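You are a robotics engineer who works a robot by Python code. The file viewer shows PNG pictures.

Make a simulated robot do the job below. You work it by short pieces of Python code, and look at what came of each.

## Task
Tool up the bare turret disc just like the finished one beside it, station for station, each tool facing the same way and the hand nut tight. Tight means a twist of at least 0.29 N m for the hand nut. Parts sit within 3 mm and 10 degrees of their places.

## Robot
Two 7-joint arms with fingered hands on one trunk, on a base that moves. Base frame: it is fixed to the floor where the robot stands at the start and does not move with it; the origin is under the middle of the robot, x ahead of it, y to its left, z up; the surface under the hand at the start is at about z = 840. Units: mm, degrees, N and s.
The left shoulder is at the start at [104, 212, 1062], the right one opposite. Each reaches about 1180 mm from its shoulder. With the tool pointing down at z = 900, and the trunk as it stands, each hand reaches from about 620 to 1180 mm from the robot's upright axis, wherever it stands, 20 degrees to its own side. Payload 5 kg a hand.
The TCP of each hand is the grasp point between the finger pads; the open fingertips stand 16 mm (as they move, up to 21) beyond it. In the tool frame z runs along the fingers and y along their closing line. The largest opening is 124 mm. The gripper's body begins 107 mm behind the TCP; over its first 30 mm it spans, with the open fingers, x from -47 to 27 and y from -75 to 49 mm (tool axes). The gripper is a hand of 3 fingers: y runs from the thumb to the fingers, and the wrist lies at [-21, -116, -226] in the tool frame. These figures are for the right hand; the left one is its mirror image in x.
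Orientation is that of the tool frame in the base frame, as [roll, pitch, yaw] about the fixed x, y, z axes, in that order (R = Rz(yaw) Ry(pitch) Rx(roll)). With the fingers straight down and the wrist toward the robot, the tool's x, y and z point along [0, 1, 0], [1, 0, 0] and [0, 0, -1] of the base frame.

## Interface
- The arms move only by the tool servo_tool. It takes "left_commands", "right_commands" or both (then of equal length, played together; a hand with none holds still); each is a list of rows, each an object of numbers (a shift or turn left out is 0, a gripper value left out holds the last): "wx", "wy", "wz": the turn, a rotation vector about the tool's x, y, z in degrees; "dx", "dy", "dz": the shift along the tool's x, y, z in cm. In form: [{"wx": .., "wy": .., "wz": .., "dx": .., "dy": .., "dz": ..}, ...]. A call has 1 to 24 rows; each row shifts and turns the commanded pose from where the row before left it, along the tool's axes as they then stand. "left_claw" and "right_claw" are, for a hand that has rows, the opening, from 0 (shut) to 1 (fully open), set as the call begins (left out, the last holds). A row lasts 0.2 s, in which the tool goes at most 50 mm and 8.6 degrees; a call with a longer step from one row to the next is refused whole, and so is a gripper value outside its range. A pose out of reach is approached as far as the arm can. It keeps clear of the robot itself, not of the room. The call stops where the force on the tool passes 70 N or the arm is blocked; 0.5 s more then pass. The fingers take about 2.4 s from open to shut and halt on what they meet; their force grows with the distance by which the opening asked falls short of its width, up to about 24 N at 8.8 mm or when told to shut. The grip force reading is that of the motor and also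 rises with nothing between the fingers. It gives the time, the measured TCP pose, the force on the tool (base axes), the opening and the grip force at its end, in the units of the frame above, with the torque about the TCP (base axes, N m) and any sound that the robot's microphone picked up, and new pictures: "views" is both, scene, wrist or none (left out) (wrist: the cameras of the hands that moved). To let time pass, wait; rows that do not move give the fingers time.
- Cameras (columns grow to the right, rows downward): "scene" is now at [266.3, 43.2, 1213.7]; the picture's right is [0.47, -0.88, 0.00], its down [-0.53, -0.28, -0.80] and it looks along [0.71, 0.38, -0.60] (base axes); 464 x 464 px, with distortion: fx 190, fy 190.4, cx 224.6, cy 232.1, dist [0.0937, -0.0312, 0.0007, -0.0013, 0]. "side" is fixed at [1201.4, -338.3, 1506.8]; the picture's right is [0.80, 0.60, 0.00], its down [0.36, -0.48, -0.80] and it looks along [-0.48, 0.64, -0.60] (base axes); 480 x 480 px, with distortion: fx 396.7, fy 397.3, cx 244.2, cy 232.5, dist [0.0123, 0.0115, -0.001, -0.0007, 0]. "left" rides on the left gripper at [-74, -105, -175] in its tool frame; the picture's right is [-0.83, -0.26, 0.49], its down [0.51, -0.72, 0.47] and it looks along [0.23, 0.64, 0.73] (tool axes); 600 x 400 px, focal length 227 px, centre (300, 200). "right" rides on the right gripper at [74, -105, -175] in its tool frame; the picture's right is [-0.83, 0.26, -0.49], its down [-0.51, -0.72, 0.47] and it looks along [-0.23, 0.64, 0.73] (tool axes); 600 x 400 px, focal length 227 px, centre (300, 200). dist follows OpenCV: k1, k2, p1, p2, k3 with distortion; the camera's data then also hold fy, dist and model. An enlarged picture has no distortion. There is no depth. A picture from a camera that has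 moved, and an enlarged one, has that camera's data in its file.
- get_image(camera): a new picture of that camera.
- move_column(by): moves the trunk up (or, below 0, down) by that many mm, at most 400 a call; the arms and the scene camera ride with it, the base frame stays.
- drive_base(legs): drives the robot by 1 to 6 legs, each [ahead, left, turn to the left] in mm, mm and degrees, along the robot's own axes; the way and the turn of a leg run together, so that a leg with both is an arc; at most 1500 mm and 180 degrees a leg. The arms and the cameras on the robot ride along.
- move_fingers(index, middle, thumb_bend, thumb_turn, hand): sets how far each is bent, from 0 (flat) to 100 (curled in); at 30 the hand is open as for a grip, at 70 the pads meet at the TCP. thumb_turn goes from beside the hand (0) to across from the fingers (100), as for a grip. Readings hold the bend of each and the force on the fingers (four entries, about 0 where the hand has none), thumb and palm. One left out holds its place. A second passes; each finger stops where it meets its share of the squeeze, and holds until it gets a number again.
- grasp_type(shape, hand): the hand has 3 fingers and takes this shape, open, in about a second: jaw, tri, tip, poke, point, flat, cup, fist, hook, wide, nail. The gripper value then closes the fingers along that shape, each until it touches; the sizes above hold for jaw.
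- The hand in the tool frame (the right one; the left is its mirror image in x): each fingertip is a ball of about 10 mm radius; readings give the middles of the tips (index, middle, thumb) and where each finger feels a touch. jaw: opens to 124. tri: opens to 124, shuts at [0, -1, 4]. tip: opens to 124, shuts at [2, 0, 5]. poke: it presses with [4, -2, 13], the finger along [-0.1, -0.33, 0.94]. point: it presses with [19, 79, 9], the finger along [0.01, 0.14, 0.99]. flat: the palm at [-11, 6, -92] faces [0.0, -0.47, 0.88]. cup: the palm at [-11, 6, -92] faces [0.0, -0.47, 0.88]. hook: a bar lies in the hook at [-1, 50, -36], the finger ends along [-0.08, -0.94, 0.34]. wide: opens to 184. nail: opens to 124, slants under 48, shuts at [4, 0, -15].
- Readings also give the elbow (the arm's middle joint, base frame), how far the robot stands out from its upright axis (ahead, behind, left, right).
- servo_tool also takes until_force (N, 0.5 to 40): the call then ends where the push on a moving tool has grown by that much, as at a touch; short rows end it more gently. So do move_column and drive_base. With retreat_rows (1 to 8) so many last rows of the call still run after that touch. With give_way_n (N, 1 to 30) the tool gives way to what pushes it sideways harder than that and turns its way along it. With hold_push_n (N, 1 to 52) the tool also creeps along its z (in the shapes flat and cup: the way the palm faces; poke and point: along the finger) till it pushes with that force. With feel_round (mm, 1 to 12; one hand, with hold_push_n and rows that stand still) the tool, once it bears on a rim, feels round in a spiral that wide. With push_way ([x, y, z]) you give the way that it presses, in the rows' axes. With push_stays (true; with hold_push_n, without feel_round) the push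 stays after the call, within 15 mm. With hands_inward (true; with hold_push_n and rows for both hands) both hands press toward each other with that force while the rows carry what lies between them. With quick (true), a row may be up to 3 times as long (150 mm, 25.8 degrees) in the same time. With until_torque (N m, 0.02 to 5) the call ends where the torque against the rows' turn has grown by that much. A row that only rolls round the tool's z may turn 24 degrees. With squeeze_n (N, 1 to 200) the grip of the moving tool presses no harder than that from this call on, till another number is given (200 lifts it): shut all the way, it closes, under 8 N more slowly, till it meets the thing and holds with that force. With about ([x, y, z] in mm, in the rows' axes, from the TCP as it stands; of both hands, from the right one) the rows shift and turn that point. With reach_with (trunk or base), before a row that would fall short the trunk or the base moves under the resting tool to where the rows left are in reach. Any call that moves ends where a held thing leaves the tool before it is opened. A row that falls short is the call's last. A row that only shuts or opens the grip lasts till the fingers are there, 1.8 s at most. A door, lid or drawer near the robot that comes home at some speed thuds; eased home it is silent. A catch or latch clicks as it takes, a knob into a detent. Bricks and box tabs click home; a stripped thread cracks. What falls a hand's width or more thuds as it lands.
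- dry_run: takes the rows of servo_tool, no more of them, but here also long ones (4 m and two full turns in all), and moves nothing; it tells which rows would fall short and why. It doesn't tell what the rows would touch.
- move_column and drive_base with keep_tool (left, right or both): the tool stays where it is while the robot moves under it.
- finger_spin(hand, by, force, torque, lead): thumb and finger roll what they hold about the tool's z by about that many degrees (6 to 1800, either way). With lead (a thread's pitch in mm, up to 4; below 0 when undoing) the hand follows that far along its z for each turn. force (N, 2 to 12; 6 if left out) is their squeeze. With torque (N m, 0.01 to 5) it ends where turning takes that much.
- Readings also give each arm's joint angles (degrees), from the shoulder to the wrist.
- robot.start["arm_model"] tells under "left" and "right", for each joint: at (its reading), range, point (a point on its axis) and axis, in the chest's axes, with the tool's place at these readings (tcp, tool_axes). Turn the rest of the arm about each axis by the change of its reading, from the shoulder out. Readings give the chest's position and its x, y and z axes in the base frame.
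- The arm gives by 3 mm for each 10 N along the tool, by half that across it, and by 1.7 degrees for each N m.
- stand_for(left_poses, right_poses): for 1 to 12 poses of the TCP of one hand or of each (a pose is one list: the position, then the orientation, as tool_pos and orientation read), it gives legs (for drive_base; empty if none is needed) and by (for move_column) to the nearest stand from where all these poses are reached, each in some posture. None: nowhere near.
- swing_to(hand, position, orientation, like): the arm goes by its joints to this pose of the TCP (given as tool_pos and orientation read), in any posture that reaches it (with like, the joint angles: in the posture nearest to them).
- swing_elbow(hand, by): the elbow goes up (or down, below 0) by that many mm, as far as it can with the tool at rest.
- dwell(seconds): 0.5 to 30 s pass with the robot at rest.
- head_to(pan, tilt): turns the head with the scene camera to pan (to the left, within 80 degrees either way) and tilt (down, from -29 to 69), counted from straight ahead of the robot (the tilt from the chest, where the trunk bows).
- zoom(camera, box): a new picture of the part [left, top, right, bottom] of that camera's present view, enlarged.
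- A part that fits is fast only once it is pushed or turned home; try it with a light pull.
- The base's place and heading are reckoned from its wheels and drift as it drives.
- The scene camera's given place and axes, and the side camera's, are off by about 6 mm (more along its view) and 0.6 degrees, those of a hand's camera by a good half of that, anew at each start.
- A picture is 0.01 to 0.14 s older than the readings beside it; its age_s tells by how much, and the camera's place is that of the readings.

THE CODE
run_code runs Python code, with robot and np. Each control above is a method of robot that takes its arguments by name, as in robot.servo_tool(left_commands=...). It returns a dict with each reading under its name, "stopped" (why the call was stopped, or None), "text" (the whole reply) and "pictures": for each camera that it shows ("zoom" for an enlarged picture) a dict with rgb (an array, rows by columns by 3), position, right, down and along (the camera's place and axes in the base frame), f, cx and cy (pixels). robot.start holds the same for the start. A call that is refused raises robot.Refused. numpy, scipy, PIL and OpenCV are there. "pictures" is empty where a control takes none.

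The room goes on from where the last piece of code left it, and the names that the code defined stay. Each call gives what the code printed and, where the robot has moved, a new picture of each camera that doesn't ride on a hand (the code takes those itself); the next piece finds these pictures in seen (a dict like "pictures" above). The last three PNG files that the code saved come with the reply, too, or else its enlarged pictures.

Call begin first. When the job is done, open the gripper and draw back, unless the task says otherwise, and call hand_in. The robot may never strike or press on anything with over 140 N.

Request:
begin()

```text
The code runs in /workdir/runs/start0.
time_s: 0.0
left_tool_pos: [551.0, 446.8, 1211.6]
left_orientation: [180.0, 0.0, 90.0]
left_wrist_force: [0.1, 0.9, -0.4]
left_moment: [-0.01, -0.03, 0.0]
left_opening: 123.8
left_gripper_force: 0.0
left_shape: jaw
left_bend: [30.0, 30.0, 30.0, 97.0]
left_finger forces: [0.0, 0.0, 0.1, 0.1, 0.0, 0.1]
left_fingertips: [[-9.2, 71.2, 4.1], [15.6, 70.9, 5.2], [0.4, -71.6, 1.2]]
left_joint angles: [53.3, 109.0, 22.2, 114.1, 106.3, -82.9, 30.2]
left_elbow: [90.0, 662.3, 1231.7]
right_tool_pos: [836.7, -86.5, 1191.6]
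right_orientation: [180.0, 0.0, 89.9]
right_wrist_force: [1.1, 0.9, -0.2]
right_moment: [-0.01, 0.03, -0.02]
right_opening: 123.7
right_gripper_force: 0.0
right_shape: jaw
right_bend: [30.0, 30.0, 30.0, 97.0]
right_finger forces: [0.1, 0.0, 0.0, 0.0, 0.1, 0.0]
right_fingertips: [[9.2, 71.3, 4.8], [-16.2, 72.2, 5.7], [0.5, -72.2, 2.2]]
right_joint angles: [127.3, 20.5, -41.3, 86.5, 49.2, -115.2, 41.2]
right_elbow: [560.4, -357.0, 1087.5]
trunk travel left (down, up): [-250.0, 313.0]
robot x, y, heading: [-3.2, -0.9, 0.2]
stands out: [933.0, 300.0, 751.0, 451.0]
chest position: [88.3, -0.6, 1073.1]
chest axes: [[0.7945, 0.0, -0.6072], [0.0, 1.0, 0.0], [0.6072, 0.0, 0.7945]]
head pan, tilt: [28.0, 36.6]
at 0 s; pictures: scene, side
```

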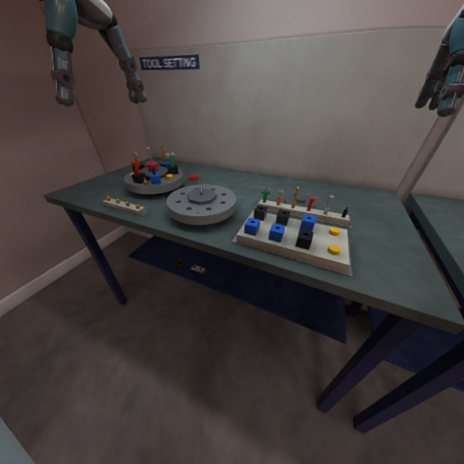

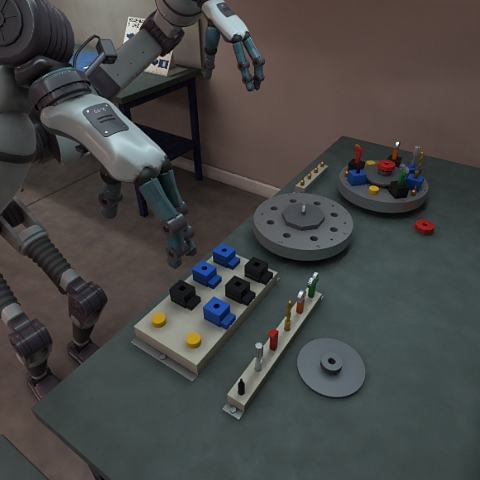

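```python
from PIL import Image
import cv2, json
print(robot.start.keys())
for k,p in robot.start['pictures'].items():
    print(k, {a:(b if a!='rgb' else b.shape) for a,b in p.items()})
def save(p,name):
    Image.fromarray(p['rgb'].astype(np.uint8)).save(name)
z1=robot.zoom(camera='side',box=[330,120,440,230])
print(z1['text'])
print({a:(b if a!='rgb' else b.shape) for a,b in z1['pictures']['zoom'].items()})
save(z1['pictures']['zoom'],'a.png')
z2=robot.zoom(camera='side',box=[245,150,365,270]); save(z2['pictures']['zoom'],'b.png')
z3=robot.zoom(camera='side',box=[125,220,345,440]); save(z3['pictures']['zoom'],'c.png')
print(robot.start['arm_model'])
```

```text
dict_keys(['stopped', 'text', 'time_s', 'left_tool_pos', 'left_orientation', 'left_wrist_force', 'left_moment', 'left_opening', 'left_gripper_force', 'left_shape', 'left_bend', 'left_finger forces', 'left_fingertips', 'left_joint angles', 'left_elbow', 'right_tool_pos', 'right_orientation', 'right_wrist_force', 'right_moment', 'right_opening', 'right_gripper_force', 'right_shape', 'right_bend', 'right_finger forces', 'right_fingertips', 'right_joint angles', 'right_elbow', 'trunk travel left (down, up)', 'robot x, y, heading', 'stands out', 'chest position', 'chest axes', 'head pan, tilt', 'pictures', 'arm_model'])
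scene {'position': array([ 266.3,   43.2, 1213.7]), 'right': array([ 0.4697, -0.8828,  0.    ]), 'down': array([-0.5268, -0.2803, -0.8024]), 'along': array([ 0.7084,  0.3769, -0.5968]), 'f': 190.0, 'cx': 224.6, 'cy': 232.1, 'fy': 190.4, 'dist': array([ 0.0937, -0.0312,  0.0007, -0.0013,  0.    ]), 'model': 'radial', 'age_s': 0.109, 'rgb': (464, 464, 3)}
right {'position': array([ 731.5,  -13.5, 1367.1]), 'right': array([ 0.2631, -0.8295,  0.4925]), 'down': array([-0.7223, -0.5079, -0.4695]), 'along': array([ 0.6396, -0.2322, -0.7328]), 'f': 227.0, 'cx': 300.0, 'cy': 200.0, 'age_s': 0.104, 'rgb': (400, 600, 3)}
left {'position': array([ 445.9,  372. , 1384.8]), 'right': array([-0.2624, -0.8306, -0.4911]), 'down': array([-0.7212,  0.5069, -0.472 ]), 'along': array([ 0.641 ,  0.2303, -0.7321]), 'f': 227.0, 'cx': 300.0, 'cy': 200.0, 'age_s': 0.097, 'rgb': (400, 600, 3)}
side {'position': array([1201.4, -338.3, 1506.8]), 'right': array([0.7967, 0.6044, 0.    ]), 'down': array([ 0.3614, -0.4763, -0.8016]), 'along': array([-0.4845,  0.6386, -0.5979]), 'f': 396.7, 'cx': 244.2, 'cy': 232.5, 'fy': 397.3, 'dist': array([ 0.0123,  0.0115, -0.001 , -0.0007,  0.    ]), 'model': 'radial', 'age_s': 0.113, 'rgb': (480, 480, 3)}
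4.38 times; it has an f, cx and cy of its own
{'position': array([1201.4, -338.3, 1506.8]), 'right': array([0.7967, 0.6044, 0.    ]), 'down': array([ 0.3614, -0.4763, -0.8016]), 'along': array([-0.4845,  0.6386, -0.5979]), 'f': 1735.9, 'cx': -374.8, 'cy': 490.4, 'age_s': 0.113, 'rgb': (480, 480, 3)}
{'left': {'at': [53.29, 109.0, 22.24, 114.13, 106.25, -82.92, 30.2], 'range': [[-66.0, 170.0], [-23.0, 147.0], [-147.0, 147.0], [2.0, 144.0], [-164.0, 164.0], [-115.0, 115.0], [-172.0, 172.0]], 'point': [[20.0, 127.9, 0.0], [20.0, 211.7, 0.0], [-17.5, 347.4, 27.9], [-95.3, 659.6, 127.4], [-50.5, 618.3, 259.9], [54.5, 468.5, 498.0], [107.5, 468.5, 483.2]], 'axis': [[0.0, -1.0, 0.0], [0.5977, 0.0, 0.8017], [0.261, -0.9455, -0.1946], [0.9279, 0.3014, -0.2197], [-0.3498, 0.499, -0.7929], [-0.1355, -0.8644, -0.4842], [-0.963, 0.0, 0.2695]], 'slides': [False, False, False, False, False, False, False], 'tcp': [283.4, 447.1, 389.0], 'tool_axes': [[0.0, 1.0, -0.0003], [0.7948, 0.0002, 0.6069], [0.6069, -0.0002, -0.7948]]}, 'right': {'at': [127.34, 20.46, -41.31, 86.49, 49.2, -115.17, 41.18], 'range': [[-66.0, 170.0], [-23.0, 147.0], [-147.0, 147.0], [2.0, 144.0], [-164.0, 164.0], [-115.0, 115.0], [-172.0, 172.0]], 'point': [[20.0, -128.0, 0.0], [20.0, -211.7, 0.0], [126.9, -261.9, 81.6], [366.6, -356.7, 298.3], [361.9, -286.4, 426.0], [294.1, -107.5, 657.4], [347.0, -107.5, 642.6]], 'axis': [[0.0, -1.0, 0.0], [0.6065, 0.0, -0.795], [0.7449, -0.3495, 0.5683], [-0.6091, -0.7038, 0.3656], [-0.226, 0.5959, 0.7706], [0.1774, -0.7526, 0.6341], [0.963, 0.0, -0.2694]], 'slides': [False, False, False, False, False, False, False], 'tcp': [523.0, -86.1, 548.4], 'tool_axes': [[0.0, 1.0, 0.0], [0.7947, 0.0, 0.607], [0.607, 0.0, -0.7947]]}}
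at 0 s; pictures: a.png, b.png, c.png
```

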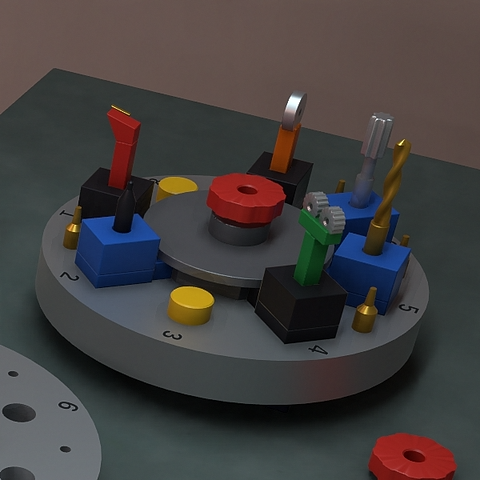

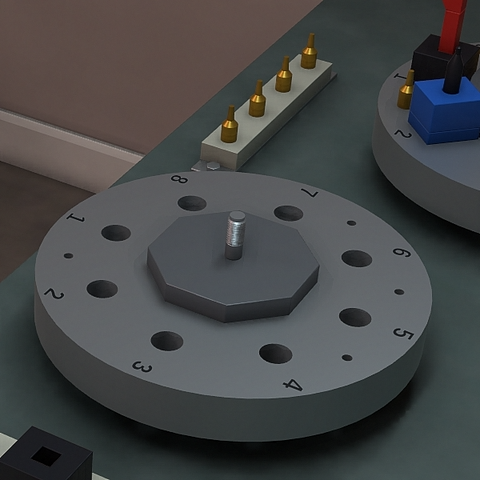

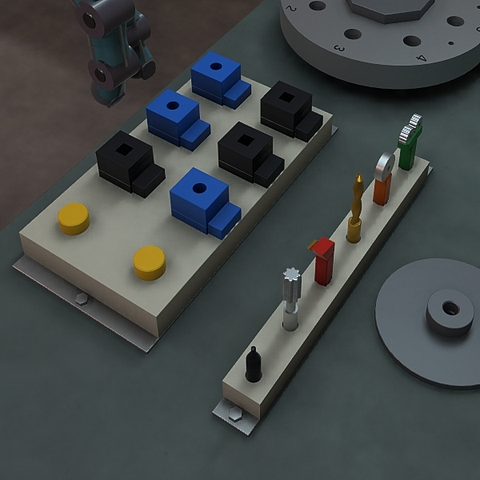

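```python
save(robot.start['pictures']['left'],'a.png')
save(robot.start['pictures']['right'],'b.png')
z=robot.zoom(camera='scene',box=[95,125,215,245]); save(z['pictures']['zoom'],'c.png')
```

```text
at 0 s; pictures: a.png, b.png, c.png
```

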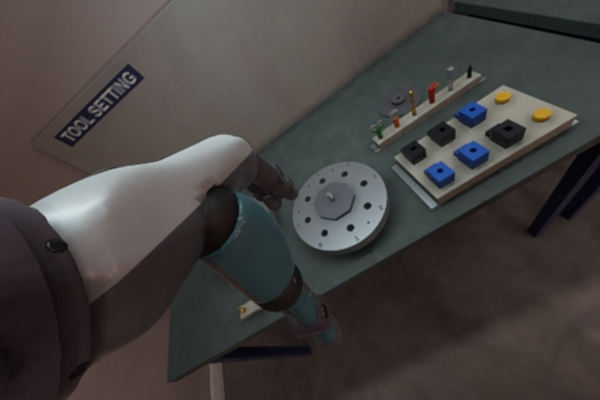

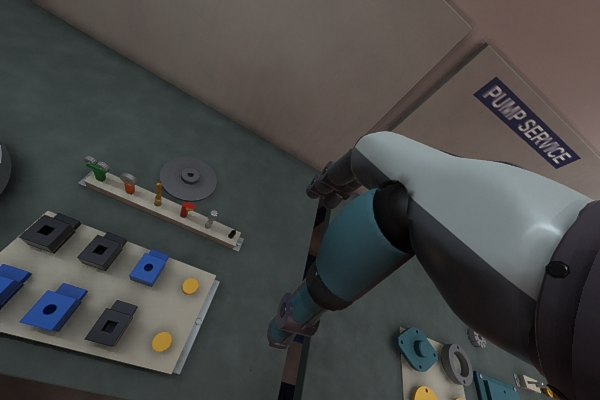

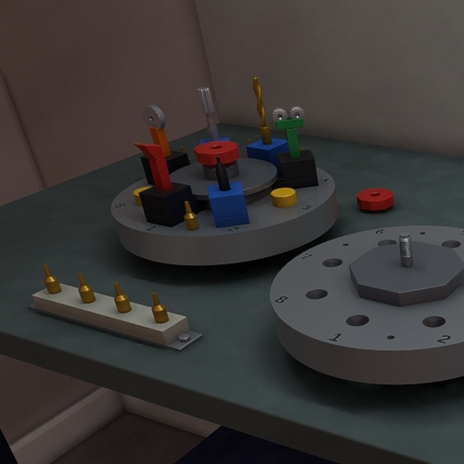

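```python
from scipy.spatial.transform import Rotation as Rot
np.set_printoptions(precision=2,suppress=True,linewidth=150)
def camR(p): return np.array([p['right'],p['down'],p['along']],float)
def ray(p,u,v):
    fy=p.get('fy',p['f'])
    if 'dist' in p and p['dist'] is not None:
        K=np.array([[p['f'],0,p['cx']],[0,fy,p['cy']],[0,0,1.]])
        x,y=cv2.undistortPoints(np.array([[[u,v]]],float),K,np.array(p['dist'],float))[0,0]
    else:
        x=(u-p['cx'])/p['f']; y=(v-p['cy'])/fy
    d=camR(p).T@np.array([x,y,1.]); return np.array(p['position'],float),d/np.linalg.norm(d)
def proj(p,X):
    X=np.atleast_2d(np.array(X,float))
    c=(X-p['position'])@camR(p).T
    x=c[:,0]/c[:,2]; y=c[:,1]/c[:,2]
    if 'dist' in p and p['dist'] is not None:
        k1,k2,p1,p2,k3=p['dist']; r2=x*x+y*y; s=1+k1*r2+k2*r2**2+k3*r2**3
        x,y=x*s+2*p1*x*y+p2*(r2+2*x*x), y*s+p1*(r2+2*y*y)+2*p2*x*y
    return np.c_[p['f']*x+p['cx'],p.get('fy',p['f'])*y+p['cy']]
def onz(p,u,v,z):
    o,d=ray(p,u,v); return o+d*(z-o[2])/d[2]
def tri(obs):
    A=np.zeros((3,3));b=np.zeros(3);rs=[]
    for p,u,v in obs:
        o,d=ray(p,u,v); M=np.eye(3)-np.outer(d,d); A+=M; b+=M@o; rs.append((o,M))
    X=np.linalg.solve(A,b)
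    return X,[round(float(np.linalg.norm(M@(X-o))),1) for o,M in rs]
sA=z1['pictures']['zoom']; sB=z2['pictures']['zoom']; sC=z3['pictures']['zoom']; cA=z['pictures']['zoom']
print('stud top',tri([(sB,237,216),(cA,405,238)]))
print('hole1',tri([(sB,116,232),(cA,357,320)]))
print('hole2',tri([(sB,102,289),(cA,434,321)]))
print('hole8',tri([(sB,192,203),(cA,316,294)]))
print('hole7',tri([(sB,288,213),(cA,332,262)]))
print('nut model',tri([(sA,245,190),(cA,216,147)]))
print('nut',tri([(sA,414,456),(cA,375,194)]))
print('nozzle tip',tri([(sB,231,107),(cA,157,294)]),tri([(sB,311,34),(cA,46,265)]))
zc=robot.zoom(camera='scene',box=[225,160,365,300]); cB=zc['pictures']['zoom']; save(cB,'a.png')
```

```text
stud top (array([802.69, 434.12, 941.71]), [15.3, 15.3])
hole1 (array([714.99, 428.69, 899.4 ]), [13.9, 13.9])
hole2 (array([744.13, 368.14, 899.18]), [13.3, 13.3])
hole8 (array([737.48, 491.94, 899.02]), [14.2, 14.2])
hole7 (array([798.12, 520.74, 899.37]), [14.2, 14.2])
nut model (array([894.22, 755.47, 953.6 ]), [15.4, 15.4])
nut (array([1060.2 ,  660.47,  859.06]), [15.0, 15.0])
nozzle tip (array([682.51, 641.86, 889.33]), [15.9, 15.9]) (array([673.59, 791.27, 890.13]), [16.2, 16.2])
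at 0 s; pictures: a.png
```

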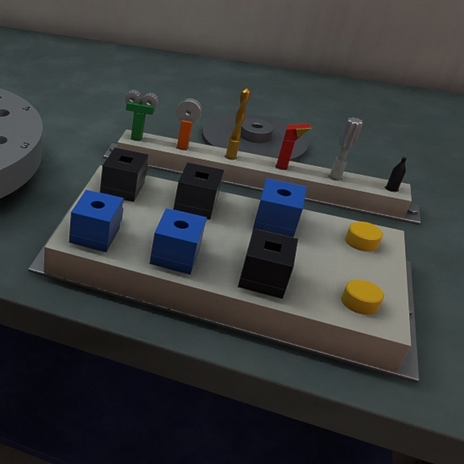

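```python
import time
AM=robot.start['arm_model']
def fk_chest(hand,q,full=False):
    m=AM[hand]; R=np.eye(3); t=np.zeros(3); pts=[]
    for i in range(7):
        a=np.array(m['axis'][i]);p=np.array(m['point'][i])
        pts.append(R@p+t)
        Ri=Rot.from_rotvec(a/np.linalg.norm(a)*np.radians(q[i]-m['at'][i])).as_matrix()
        t=t+R@(p-Ri@p); R=R@Ri
    P=R@np.array(m['tcp'])+t; Rt=R@np.array(m['tool_axes']).T
    return (P,Rt,pts) if full else (P,Rt)
s=robot.start
Cp=np.array(s['chest position']);CR=np.array(s['chest axes']).T
for h in ['left','right']:
    P,R=fk_chest(h,s[h+'_joint angles']); print(Cp+CR@P, CR@R)
for nm,(u,v) in dict(tabA=(33,408),tabB=(343,137),tabC=(110,478),tabD=(479,167)).items():
    print(nm,onz(s['pictures']['side'],u,v,840))
for nm,(u,v) in dict(tabA=(43,196),tabB=(460,324),tabC=(397,191),tabD=(150,160)).items():
    print(nm,onz(s['pictures']['scene'],u,v,840))
for nm,(u,v) in dict(h1=(215,61),h2=(173,106),h3=(123,149),h4=(287,98),h5=(244,141),h6=(199,188)).items():
    print(nm,onz(sC,u,v,900))
print('plugs',onz(sC,73,215,880),onz(sC,149,260,880),'plate',onz(sC,451,308,860))
print('tools',onz(sC,254,378,865),onz(sC,406,165,865))
```

```text
[ 549.73  446.54 1209.99] [[-0.  1. -0.]
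 [ 1.  0. -0.]
 [-0. -0. -1.]]
[ 836.86  -87.27 1190.77] [[ 0.  1. -0.]
 [ 1. -0.  0.]
 [ 0. -0. -1.]]
tabA [ 677.2  -260.54  840.  ]
tabB [ 588.21 1146.27  840.  ]
tabC [ 877.15 -250.33  840.  ]
tabD [1094.95 1193.54  840.  ]
tabA [ 579.64 1052.87  840.  ]
tabB [ 662.61 -259.06  840.  ]
tabC [1324.4  -240.52  840.  ]
tabD [1167.19 1062.62  840.  ]
h1 [707.41 230.44 900.  ]
h2 [720.12 146.2  900.  ]
h3 [723.12  69.06 900.  ]
h4 [807.64 228.42 900.  ]
h5 [811.27 150.03 900.  ]
h6 [816.3   75.04 900.  ]
plugs [731.48  -8.67 880.  ] [823.91  -3.74 880.  ] plate [1056.67  128.09  860.  ]
tools [962.11 -30.47 865.  ] [942.15 250.74 865.  ]
at 0 s; pictures: none, as the robot has not moved
```

```python
r=robot.move_column(by=150)
print(r['text'])
```

```text
time_s: 2.4
left_tool_pos: [549.7, 447.8, 1359.6]
left_orientation: [-179.9, -0.1, 90.0]
left_wrist_force: [1.0, -0.3, -0.3]
left_moment: [0.0, 0.01, 0.01]
left_opening: 123.8
left_gripper_force: 0.1
left_shape: jaw
left_bend: [30.0, 30.0, 30.0, 97.0]
left_finger forces: [0.0, 0.0, 0.1, 0.0, 0.0, 0.0]
left_fingertips: [[-9.2, 71.2, 4.1], [15.6, 70.9, 5.2], [0.4, -71.6, 1.2]]
left_joint angles: [41.8, 113.5, 22.0, 110.8, 108.5, -78.4, 28.4]
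left_elbow: [70.5, 645.0, 1407.4]
right_tool_pos: [838.8, -85.6, 1339.3]
right_orientation: [180.0, 0.4, 90.1]
right_wrist_force: [0.2, 0.1, -1.0]
right_moment: [0.02, 0.01, 0.01]
right_opening: 123.8
right_gripper_force: 0.1
right_shape: jaw
right_bend: [30.0, 30.0, 30.0, 97.0]
right_finger forces: [0.1, 0.1, 0.0, 0.0, 0.0, 0.0]
right_fingertips: [[9.2, 71.3, 4.8], [-16.2, 72.2, 5.7], [0.5, -72.2, 2.2]]
right_joint angles: [119.3, 16.9, -37.9, 81.2, 43.6, -115.1, 36.0]
right_elbow: [543.4, -328.3, 1228.2]
trunk travel left (down, up): [-400.0, 163.0]
robot x, y, heading: [-3.1, -0.9, 0.2]
stands out: [934.0, 271.0, 738.0, 422.0]
chest position: [63.4, -0.3, 1212.9]
chest axes: [[0.8675, -0.0001, -0.4975], [0.0001, 1.0, -0.0001], [0.4975, 0.0001, 0.8675]]
head pan, tilt: [28.0, 36.6]
at 2 s; pictures: scene, side
```

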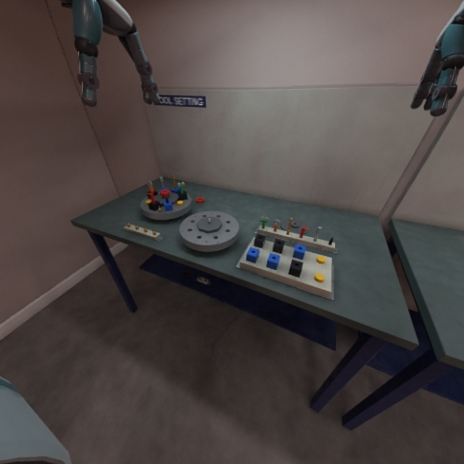

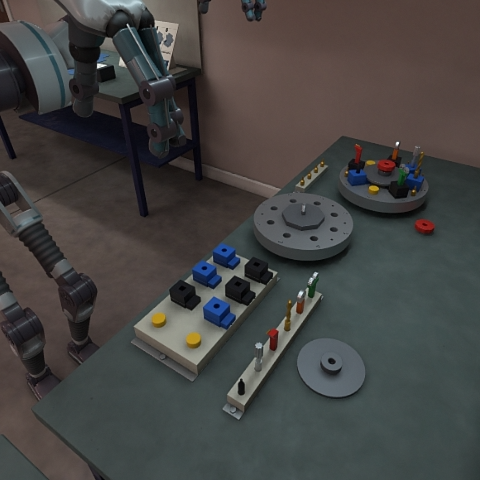

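```python
from scipy.optimize import least_squares
def Rdown(yaw): return Rot.from_euler('xyz',[180,0,yaw],degrees=True).as_matrix()
def rod(a,th):
    K=np.array([[0,-a[2],a[1]],[a[2],0,-a[0]],[-a[1],a[0],0]]); return np.eye(3)+np.sin(th)*K+(1-np.cos(th))*K@K
_M={h:dict(a=np.array(AM[h]['axis'])/np.linalg.norm(AM[h]['axis'],axis=1)[:,None],p=np.array(AM[h]['point']),at=np.array(AM[h]['at']),rg=np.array(AM[h]['range']),tcp=np.array(AM[h]['tcp']),T=np.array(AM[h]['tool_axes']).T) for h in AM}
def fkj(h,q):
    m=_M[h];R=np.eye(3);t=np.zeros(3);A=[];Pp=[]
    for i in range(7):
        A.append(R@m['a'][i]);Pp.append(R@m['p'][i]+t)
        Ri=rod(m['a'][i],np.radians(q[i]-m['at'][i])); t=t+R@(m['p'][i]-Ri@m['p'][i]);R=R@Ri
    P=R@m['tcp']+t;A=np.array(A);Pp=np.array(Pp)
    return P,R@m['T'],np.r_[np.cross(A,P-Pp).T,A.T*300],Pp
def ik(h,Pc,Rc,q0,marg=4,it=60):
    m=_M[h];q=np.array(q0,float);lo=m['rg'][:,0]+marg;hi=m['rg'][:,1]-marg;q=np.clip(q,lo,hi)
    for k in range(it):
        P,R,J,_=fkj(h,q); e=np.r_[Pc-P,Rot.from_matrix(Rc@R.T).as_rotvec()*300]
        if np.linalg.norm(e)<1: return q,True
        w=np.ones(7)
        for _ in range(2):
            Jw=J*w; dq=w*(Jw.T@np.linalg.solve(Jw@Jw.T+400*np.eye(6),e))
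            w=np.where(((q<=lo)&(dq<0))|((q>=hi)&(dq>0)),0,w)
        dq=np.degrees(dq); dq*=min(1,20/np.abs(dq).max()); q=np.clip(q+dq,lo,hi)
    return q,False
def yawrange(h,P,Cp,CR):
    q0=[100,30,-30,80,40,-70,30] if h=='right' else [100,30,-30,80,40,-70,30]
    q,ok=ik(h,CR.T@(P-Cp),CR.T@Rdown(90),q0,it=150)
    if not ok: return None
    out=[]
    for sg in (-1,1):
        qq=q.copy();y=90
        while abs(y-90)<200:
            q2,ok=ik(h,CR.T@(P-Cp),CR.T@Rdown(y+sg*10),qq)
            if not ok: break
            y+=sg*10;qq=q2
        out.append(y-90)
    return out
C0=(Cp,CR); C1=(np.array(r['chest position']),np.array(r['chest axes']).T)
t0=time.time()
for nm,(cp,cr) in dict(low=C0,high=C1).items():
  for x in (550,700,850,1000):
    print(nm,x,[(y,yawrange('right',np.array([x,y,960.]),cp,cr)) for y in (-500,-300,-100,100,300)])
print(time.time()-t0)
```

```text
low 550 [(-500, [-150, 130]), (-300, None), (-100, None), (100, [-70, 200]), (300, [-70, 200])]
low 700 [(-500, [-90, 150]), (-300, [-120, 200]), (-100, [-100, 200]), (100, [-100, 200]), (300, [-60, 170])]
low 850 [(-500, [-140, 110]), (-300, [-140, 150]), (-100, [-130, 160]), (100, [-110, 150]), (300, [-40, 110])]
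low 1000 [(-500, [-100, 40]), (-300, [-100, 70]), (-100, [-90, 80]), (100, [-60, 70]), (300, None)]
high 550 [(-500, [-120, 200]), (-300, None), (-100, None), (100, [-90, 200]), (300, [-70, 200])]
high 700 [(-500, [-140, 180]), (-300, [-120, 200]), (-100, [-110, 200]), (100, [-110, 200]), (300, [-60, 170])]
high 850 [(-500, [-160, 110]), (-300, [-150, 180]), (-100, [-130, 190]), (100, [-110, 150]), (300, [-40, 100])]
high 1000 [(-500, [-90, 30]), (-300, [-100, 70]), (-100, [-80, 80]), (100, [-50, 70]), (300, None)]
4.411612272262573
at 2 s; pictures: none, as the robot has not moved
```

```python
sc=s['pictures']['scene']
print(onz(sc,0,316,0),onz(sc,95,258,0),'leg',onz(sc,122,303,0),onz(sc,323,410,0),'corner', onz(sc,0,418,840),onz(sc,40,463,840))
r=robot.head_to(pan=75,tilt=40); save(r['pictures']['scene'],'a.png'); p75=r['pictures']['scene']
```

```text
[ 234.9 1660.     0. ] [ 838.78 1634.48    0.  ] leg [ 641.82 1052.72    0.  ] [ 709.26 -237.1     0.  ] corner [183.68 351.4  840.  ] [186.96 256.39 840.  ]
at 4 s; pictures: scene, side, a.png
```

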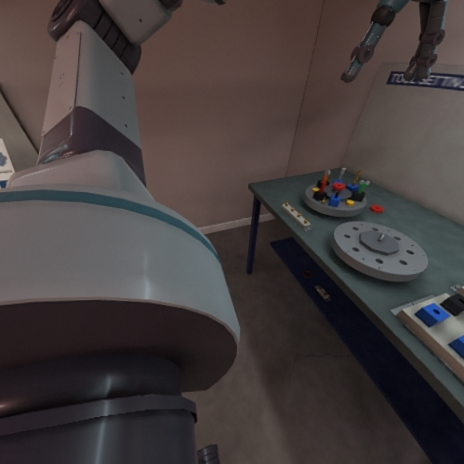

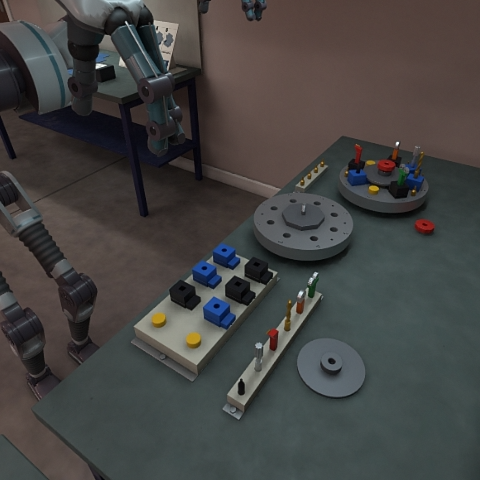

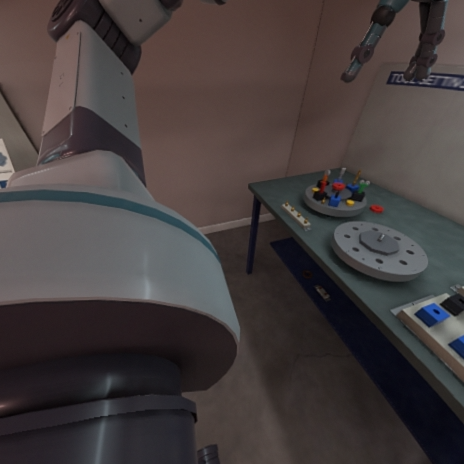

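```python
ST={}
def upd(r):
    global ST
    ST.update({k:v for k,v in r.items() if k not in('pictures',)})
    return r
upd(r)
def pose(h):
    return np.array(ST[h+'_tool_pos'],float),Rot.from_euler('xyz',ST[h+'_orientation'],degrees=True).as_matrix()
def rows_between(P0,R0,P1,R1,step=45,ang=8,n=None):
    rv=Rot.from_matrix(R0.T@R1).as_rotvec()
    if n is None: n=max(1,int(np.ceil(np.linalg.norm(P1-P0)/step)),int(np.ceil(np.degrees(np.linalg.norm(rv))/ang)))
    rows=[];R=R0.copy();dR=Rot.from_rotvec(rv/n).as_matrix();w=np.degrees(rv/n)
    for i in range(n):
        d=R.T@(P1-P0)/n/10
        rows.append(dict(dx=float(d[0]),dy=float(d[1]),dz=float(d[2]),wx=float(w[0]),wy=float(w[1]),wz=float(w[2])))
        R=R@dR
    return rows
def servo(h,rows,claw=None,**kw):
    a={h+'_commands':rows}
    if claw is not None: a[h+'_claw']=float(claw)
    r=upd(robot.servo_tool(**a,**kw))
    if r['stopped']: print('STOPPED:',r['stopped'])
    return r
def err(h,P,R):
    P0,R0=pose(h); return np.array(P)-P0,np.degrees(Rot.from_matrix(R@R0.T).as_rotvec())
def goto(h,P,R=None,step=45,ang=8,claw=None,fix=0,quiet=False,**kw):
    P0,R0=pose(h); P=np.array(P,float)
    if R is None: R=R0
    rows=rows_between(P0,R0,P,R,step,ang)
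    for i in range(0,len(rows),24):
        r=servo(h,rows[i:i+24],claw=claw,**kw)
        if r['stopped']: break
    for k in range(fix):
        e,a=err(h,P,R)
        if r['stopped'] or (np.linalg.norm(e)<0.35 and np.linalg.norm(a)<0.25) or np.linalg.norm(e)>10: break
        P0,R0=pose(h); r=servo(h,rows_between(P0,R0,P,R,step,ang)+[dict(dx=0)],**kw)
    e,a=err(h,P,R)
    if not quiet or np.linalg.norm(e)>3 or np.linalg.norm(a)>2: print(h,'at',ST[h+'_tool_pos'],ST[h+'_orientation'],'err',e,a,'F',ST[h+'_wrist_force'])
    return r
def dry(h,P,R):
    P0,R0=pose(h); rows=rows_between(P0,R0,np.array(P,float),R,n=12)
    return robot.dry_run(**{h+'_commands':rows})['text']
print(dry('right',[780,-200,1150],Rdown(90)))
print(dry('left',[720,300,1150],Rdown(90)))
r=goto('right',[780,-220,1180],Rdown(90))
r=goto('left',[700,330,1180],Rdown(90))
print(r['text'])
```

```text
every row is in reach
right fingertips at the last pose, as now bent (base frame): [[851.0, -189.0, 1147.0], [852.0, -214.0, 1145.0], [708.0, -198.0, 1149.0]]
every row is in reach
left fingertips at the last pose, as now bent (base frame): [[791.0, 290.0, 1147.0], [791.0, 315.0, 1146.0], [648.0, 299.0, 1149.0]]
right at [780.6, -219.7, 1180.6] [179.7, -0.3, 90.0] err [-0.6 -0.3 -0.6] [-0.3  0.3  0. ] F [-0.3, -0.7, 0.0]
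left at [702.5, 331.1, 1177.6] [-179.9, -0.1, 90.0] err [-2.5 -1.1  2.4] [-0.1 -0.1 -0. ] F [0.6, -0.1, 0.1]
time_s: 7.6
left_tool_pos: [702.5, 331.1, 1177.6]
left_orientation: [-179.9, -0.1, 90.0]
left_wrist_force: [0.6, -0.1, 0.1]
left_moment: [-0.01, 0.01, 0.0]
left_opening: 123.6
left_gripper_force: 0.1
left_shape: jaw
left_bend: [30.0, 30.0, 30.0, 97.0]
left_finger forces: [0.0, 0.1, 0.0, 0.0, 0.0, 0.1]
left_fingertips: [[-9.2, 71.2, 4.1], [16.1, 72.2, 4.8], [0.4, -71.6, 1.2]]
left_joint angles: [10.1, 128.2, 25.5, 113.7, 96.4, -49.0, 47.9]
left_elbow: [213.3, 576.8, 1481.9]
right_tool_pos: [781.8, -217.5, 1180.2]
right_orientation: [-179.9, -0.3, 90.0]
right_wrist_force: [-0.3, -0.9, 0.2]
right_moment: [0.01, 0.01, 0.03]
right_opening: 123.8
right_gripper_force: 0.1
right_shape: jaw
right_bend: [30.0, 30.0, 30.0, 97.0]
right_finger forces: [0.1, 0.0, 0.0, 0.0, 0.1, 0.0]
right_fingertips: [[9.2, 71.3, 4.8], [-16.2, 72.2, 5.7], [0.5, -72.2, 2.2]]
right_joint angles: [109.8, 45.1, -50.5, 104.4, 60.4, -99.2, 45.7]
right_elbow: [431.7, -528.7, 1166.8]
left joints allow a turn about the tool's z of: [190.0, -140.0]
trunk travel left (down, up): [-400.0, 163.0]
robot x, y, heading: [-3.1, -0.9, 0.2]
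stands out: [877.0, 271.0, 675.0, 628.0]
chest position: [61.1, 1.2, 1213.7]
chest axes: [[0.8676, 0.0, -0.4972], [0.0001, 1.0, 0.0002], [0.4972, -0.0003, 0.8676]]
head pan, tilt: [74.9, 40.0]
at 8 s; pictures: scene, side
```

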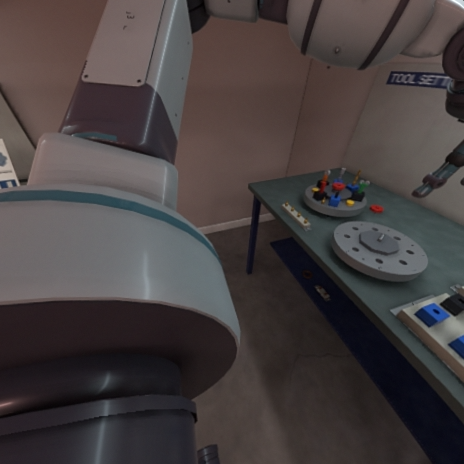

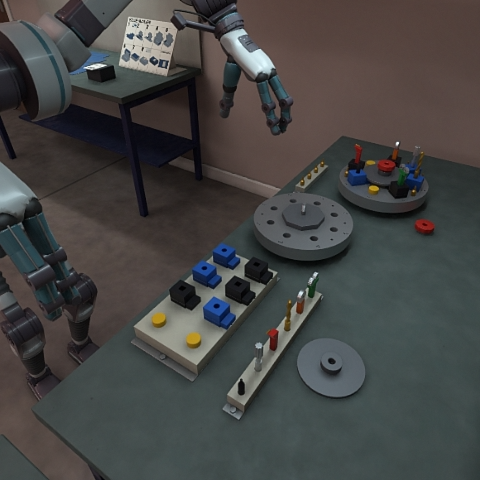

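```python
r=upd(robot.head_to(pan=0,tilt=38))
r=upd(robot.drive_base(legs=[[20,440,0]]))
print(r['text'])
save(robot.get_image(camera='left')['pictures']['left'],'a.png')
save(robot.get_image(camera='right')['pictures']['right'],'b.png')
```

```text
time_s: 14.3
left_tool_pos: [713.6, 777.7, 1179.7]
left_orientation: [-180.0, 0.1, 90.6]
left_wrist_force: [0.6, -0.5, 0.6]
left_moment: [-0.03, 0.02, -0.01]
left_opening: 123.6
left_gripper_force: 0.1
left_shape: jaw
left_bend: [30.0, 30.0, 30.0, 97.0]
left_finger forces: [0.0, 0.0, 0.0, 0.1, 0.0, 0.0]
left_fingertips: [[-9.2, 71.2, 4.1], [16.1, 72.2, 4.8], [0.4, -71.6, 1.2]]
left_joint angles: [10.1, 128.2, 25.6, 113.7, 96.4, -49.0, 47.9]
left_elbow: [223.5, 1019.6, 1483.9]
right_tool_pos: [798.8, 230.6, 1181.1]
right_orientation: [179.9, -0.3, 90.6]
right_wrist_force: [0.4, -0.5, -0.2]
right_moment: [0.02, -0.02, 0.0]
right_opening: 123.8
right_gripper_force: 0.1
right_shape: jaw
right_bend: [30.0, 30.0, 30.0, 97.0]
right_finger forces: [0.0, 0.0, 0.1, 0.1, 0.0, 0.0]
right_fingertips: [[9.2, 71.3, 4.8], [-16.2, 72.2, 5.7], [0.5, -72.2, 2.2]]
right_joint angles: [109.8, 45.1, -50.4, 104.4, 60.4, -99.2, 45.7]
right_elbow: [454.1, -86.3, 1164.1]
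trunk travel left (down, up): [-399.0, 165.0]
robot x, y, heading: [16.9, 438.1, 0.6]
stands out: [876.0, 271.0, 676.0, 627.0]
chest position: [76.9, 440.7, 1213.8]
chest axes: [[0.8679, 0.0079, -0.4967], [-0.0093, 1.0, -0.0003], [0.4967, 0.0049, 0.8679]]
head pan, tilt: [0.0, 37.9]
at 14 s; pictures: scene, side, a.png, b.png
```

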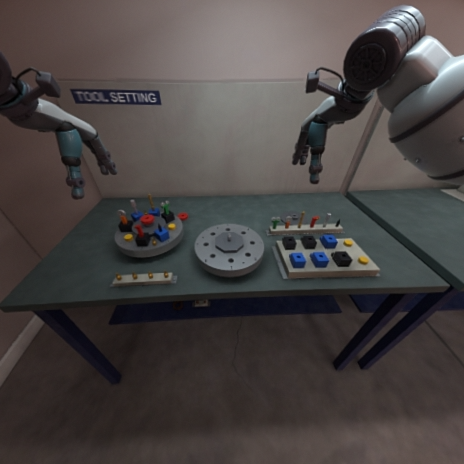

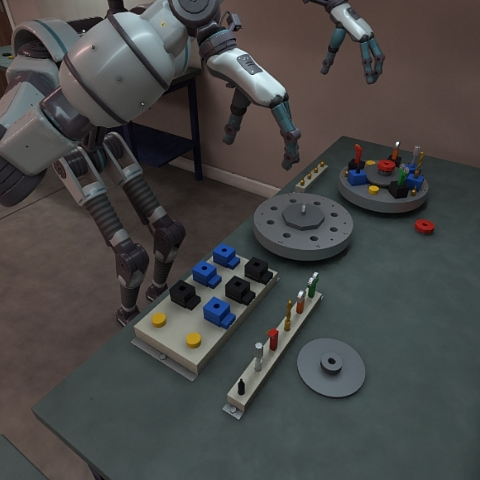

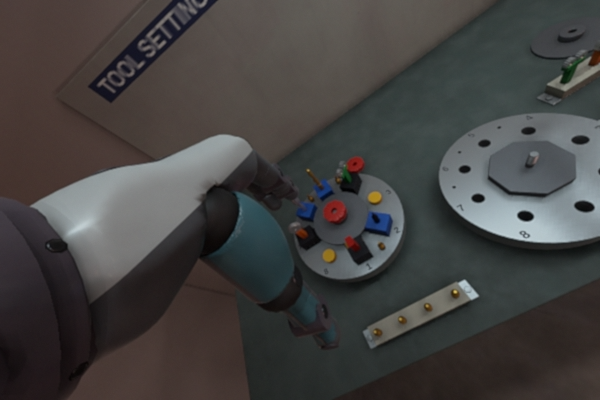

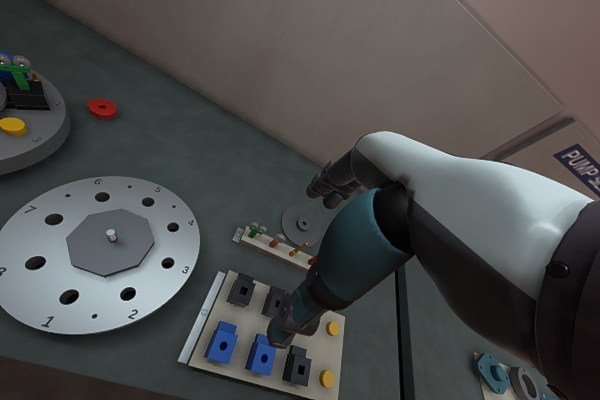

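```python
def snap(c):
    p=robot.get_image(camera=c)['pictures'][c]
    if c in('left','right'): p['tool']=pose(c)
    p['cam']=c
    return p
def zoom(c,box):
    p=robot.zoom(camera=c,box=[float(b) for b in box])['pictures']['zoom']
    if c in('left','right'): p['tool']=pose(c)
    p['cam']=c
    return p
a=zoom('left',[270,150,420,300]);save(a,'a.png');print(a['rgb'].shape,a['f'])
b=zoom('right',[0,160,210,340]);save(b,'b.png');print(b['rgb'].shape,b['f'])
c=zoom('scene',[105,180,195,270]);save(c,'c.png')
for p in (a,b):
    P,R=p['tool']; print(R.T@(p['position']-P)); print(np.round(camR(p)@R,4).tolist())
```

```text
(400, 600, 3) 605.3
(400, 600, 3) 504.4
[ -76.   -105.3  -173.37]
[[-0.8284, -0.2646, 0.4935], [0.5098, -0.7213, 0.4689], [0.2319, 0.64, 0.7325]]
[  71.73 -104.96 -176.11]
[[-0.8303, 0.2629, -0.4915], [-0.5065, -0.7235, 0.4689], [-0.2323, 0.6383, 0.7339]]
at 14 s; pictures: a.png, b.png, c.png
```

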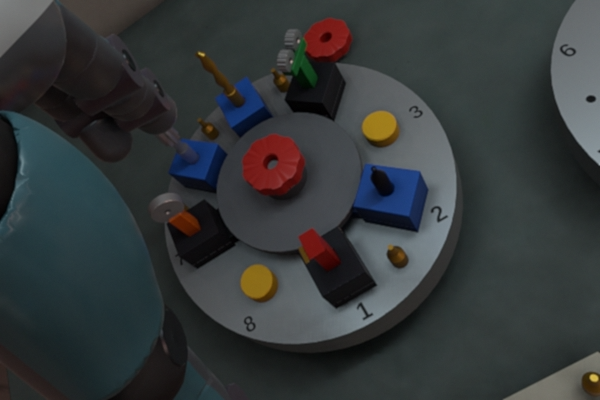

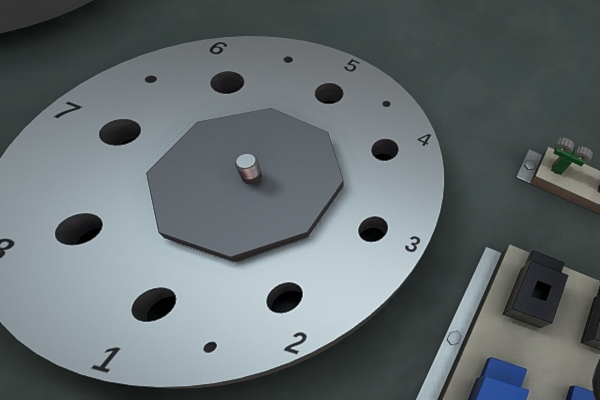

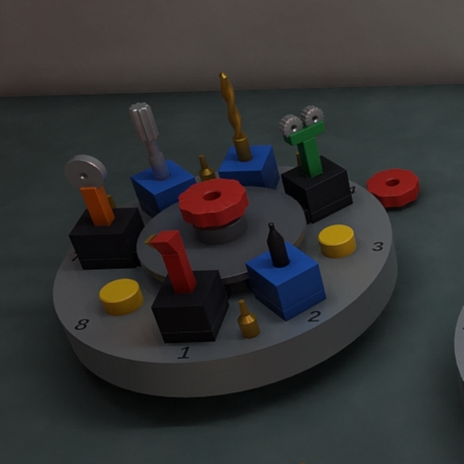

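```python
for i in range(4):
    r=upd(robot.dwell(seconds=0.7))
    print(r['left_tool_pos'],r['left_orientation'],r['right_tool_pos'],r['right_orientation'],r['robot x, y, heading'],r['chest position'])
    for h in ('left','right'):
        p=snap(h);P,R=p['tool']; print('   ',p['position'],R.T@(p['position']-P),np.round(camR(p)@R,4)[2].tolist())
print(robot.get_image(camera='left').keys())
```

```text
[713.9, 777.5, 1179.9] [-180.0, 0.1, 90.6] [797.9, 230.0, 1180.5] [-179.9, -0.4, 90.6] [16.9, 438.1, 0.6] [77.0, 440.3, 1213.8]
    [ 609.3  700.4 1353.3] [ -76.3  -105.4  -173.27] [0.2321, 0.6401, 0.7324]
    [ 693.   299.8 1356.2] [  72.12 -104.47 -175.02] [-0.2324, 0.6426, 0.73]
[714.0, 777.5, 1179.9] [-180.0, 0.1, 90.6] [797.9, 230.0, 1180.5] [-179.9, -0.4, 90.6] [16.9, 438.1, 0.6] [77.0, 440.3, 1213.8]
    [ 609.7  701.  1353.8] [ -75.71 -105.1  -173.77] [0.2317, 0.64, 0.7325]
    [ 693.   299.8 1356.2] [  72.12 -104.47 -175.02] [-0.2324, 0.6426, 0.73]
[714.0, 777.5, 1179.9] [-180.0, 0.1, 90.6] [797.9, 230.0, 1180.5] [-179.9, -0.4, 90.6] [16.9, 438.1, 0.6] [77.0, 440.3, 1213.8]
    [ 609.7  701.1 1353.8] [ -75.61 -105.09 -173.77] [0.2317, 0.64, 0.7326]
    [ 693.   299.8 1356.2] [  72.12 -104.47 -175.02] [-0.2324, 0.6426, 0.73]
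[713.9, 777.5, 1179.9] [-180.0, 0.1, 90.6] [797.9, 230.0, 1180.5] [-179.9, -0.4, 90.6] [16.9, 438.1, 0.6] [77.0, 440.3, 1213.8]
    [ 609.7  701.1 1353.8] [ -75.61 -104.99 -173.77] [0.2317, 0.64, 0.7326]
    [ 693.   299.8 1356.2] [  72.12 -104.47 -175.02] [-0.2324, 0.6426, 0.73]
dict_keys(['stopped', 'text', 'taken', 'pictures'])
at 17 s; pictures: scene, side
```

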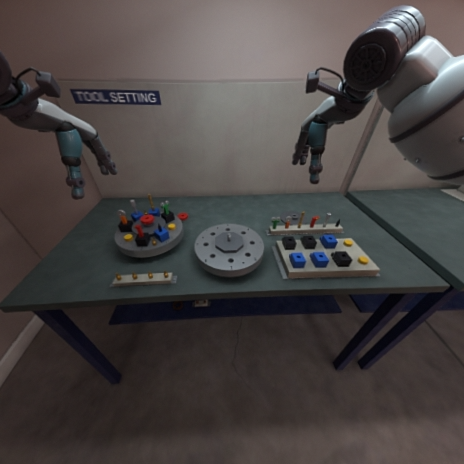

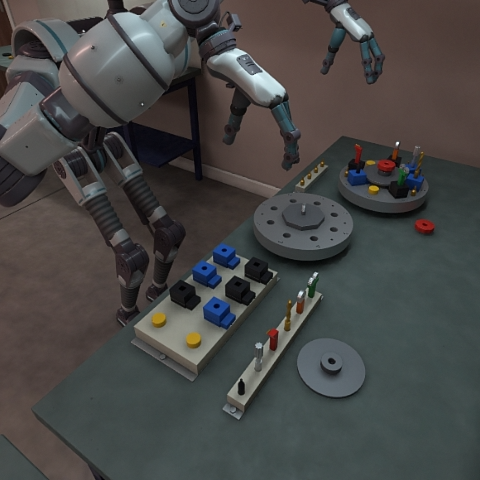

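```python
from scipy.ndimage import map_coordinates, gaussian_filter
CAL={'left':np.zeros(6),'right':np.zeros(6),'scene':np.zeros(6),'side':np.zeros(6)}
def cal(p,c=None):
    if p.get('iscal'): return p
    c=CAL[p['cam']] if c is None else c
    q=dict(p);R=camR(p)
    U,_,Vt=np.linalg.svd(R);R=U@Vt
    q['position']=np.array(p['position'])+R.T@c[:3]
    R2=Rot.from_rotvec(np.radians(c[3:])).as_matrix()@R
    q['right'],q['down'],q['along']=R2;q['iscal']=True
    return q
def zoom_at(c,X,rad,base=None):
    b=cal(base if base is not None else snap(c))
    X=np.array(X,float); uv=proj(b,X)[0]
    d=(X-b['position'])@b['along']; H,W=b['rgb'].shape[:2]
    hh=max(rad*b['f']/d,H/12); hw=hh*W/H
    if 2*hh>=H: return snap(c)
    u=np.clip(uv[0],hw,W-hw);v=np.clip(uv[1],hh,H-hh)
    return zoom(c,[u-hw,v-hh,u+hw,v+hh])
def rect(p,C,half,res=0.5,yaw=0):
    # top view: image up = +x, image left = +y
    p=cal(p);n=int(2*half/res); g=(np.arange(n)-(n-1)/2)*res
    B,A=np.meshgrid(-g,-g); c,s_=np.cos(np.radians(yaw)),np.sin(np.radians(yaw))
    X=np.c_[C[0]+(c*A-s_*B).ravel(),C[1]+(s_*A+c*B).ravel(),np.full(n*n,C[2])]
    uv=proj(p,X).astype(np.float32)
    return cv2.remap(p['rgb'].astype(np.uint8),uv[:,0].reshape(n,n),uv[:,1].reshape(n,n),cv2.INTER_CUBIC)
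def fitcirc(xy):
    A=np.c_[2*xy,np.ones(len(xy))];s_=np.linalg.lstsq(A,(xy**2).sum(1),rcond=None)[0]
    return s_[:2],np.sqrt(s_[2]+s_[0]**2+s_[1]**2)
def circ(p,C,r0,win=3,sign=1,chan=None,angs=None):
    # edge of a circle in plane z; sign=+1: brighter outside
    p=cal(p); g=p['rgb'].astype(float); g=g.mean(2) if chan is None else g@np.array(chan,float)
    C=np.array(C,float);H,W=g.shape
    an=np.linspace(0,2*np.pi,48,endpoint=False) if angs is None else np.radians(angs)
    for it in range(3):
        rr=np.arange(max(0.3,r0-win),r0+win,0.1)
        X=np.c_[(C[0]+np.outer(np.cos(an),rr)).ravel(),(C[1]+np.outer(np.sin(an),rr)).ravel(),np.full(len(an)*len(rr),C[2])]
        uv=proj(p,X)
        if uv.min()<0 or uv[:,0].max()>W-1 or uv[:,1].max()>H-1: return None
        I=map_coordinates(g,[uv[:,1],uv[:,0]],order=1).reshape(len(an),-1)
        D=sign*np.gradient(gaussian_filter(I,(0,2.5),mode='nearest'),axis=1)
        k=D.argmax(1); e=rr[k]; xy=C[:2]+np.c_[np.cos(an)*e,np.sin(an)*e]
        ok=np.ones(len(an),bool)
        for j in range(4):
            c,rf=fitcirc(xy[ok]); res=np.abs(np.linalg.norm(xy-c,axis=1)-rf); ok=res<max(0.25,2.5*np.median(res))
        C[:2]=c
        if it==0: win=min(win,1.8)
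    return C,rf,float(np.sqrt(np.mean(res[ok]**2))),float(ok.mean())
H0={1:(153,304),2:(284,297),3:(373,229),4:(385,149),5:(329,93),6:(227,82),7:(120,132),8:(79,229)}
hp={k:onz(b,*v,895) for k,v in H0.items()}
for k in hp: print(k,hp[k],circ(b,hp[k],10))
for v in [(210,347),(386,104),(288,59),(151,79)]: print(circ(b,onz(b,*v,895),3,2))
bl=zoom('left',[420,100,600,260]);save(bl,'a.png')
cen=np.mean(list(hp.values()),0);print(cen)
Image.fromarray(np.hstack([rect(b,cen,135),rect(bl,cen,135)])).save('b.png')
```

```text
1 [712.26 431.2  895.  ] (array([712.45, 430.9 , 895.  ]), np.float64(10.152329207529842), 0.07047934881241322, 1.0)
2 [742.83 370.41 895.  ] (array([742.9 , 370.15, 895.  ]), np.float64(10.160739294306252), 0.08091783234531984, 1.0)
3 [807.48 348.36 895.  ] (array([807.69, 348.65, 895.  ]), np.float64(10.1687929039705), 0.11775311663588146, 0.9791666666666666)
4 [869.13 378.99 895.  ] (array([868.85, 379.15, 895.  ]), np.float64(10.160306212877618), 0.11785932391992286, 0.9791666666666666)
5 [890.41 443.59 895.  ] (array([890.37, 443.75, 895.  ]), np.float64(10.18519876112013), 0.08815905981736386, 0.9583333333333334)
6 [859.59 504.43 895.  ] (array([859.62, 504.42, 895.  ]), np.float64(10.175900019707173), 0.10222417299109324, 0.9375)
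7 [794.73 525.38 895.  ] (array([794.97, 525.65, 895.  ]), np.float64(10.196159486308197), 0.08116027540354939, 1.0)
8 [733.84 494.91 895.  ] (array([734.07, 495.26, 895.  ]), np.float64(10.146119917273772), 0.07621507029743148, 1.0)
(array([702.56, 387.99, 895.  ]), np.float64(3.1549568427945003), 0.07053489575112211, 1.0)
(array([906.31, 402.6 , 895.  ]), np.float64(3.1017457655201013), 0.10402089534605682, 1.0)
(array([900.09, 486.57, 895.  ]), np.float64(3.164425851761893), 0.10260447892905768, 0.9375)
(array([836.07, 541.43, 895.  ]), np.float64(3.149304906400608), 0.09336331043899425, 1.0)
[801.28 437.16 895.  ]
at 17 s; pictures: a.png, b.png
```

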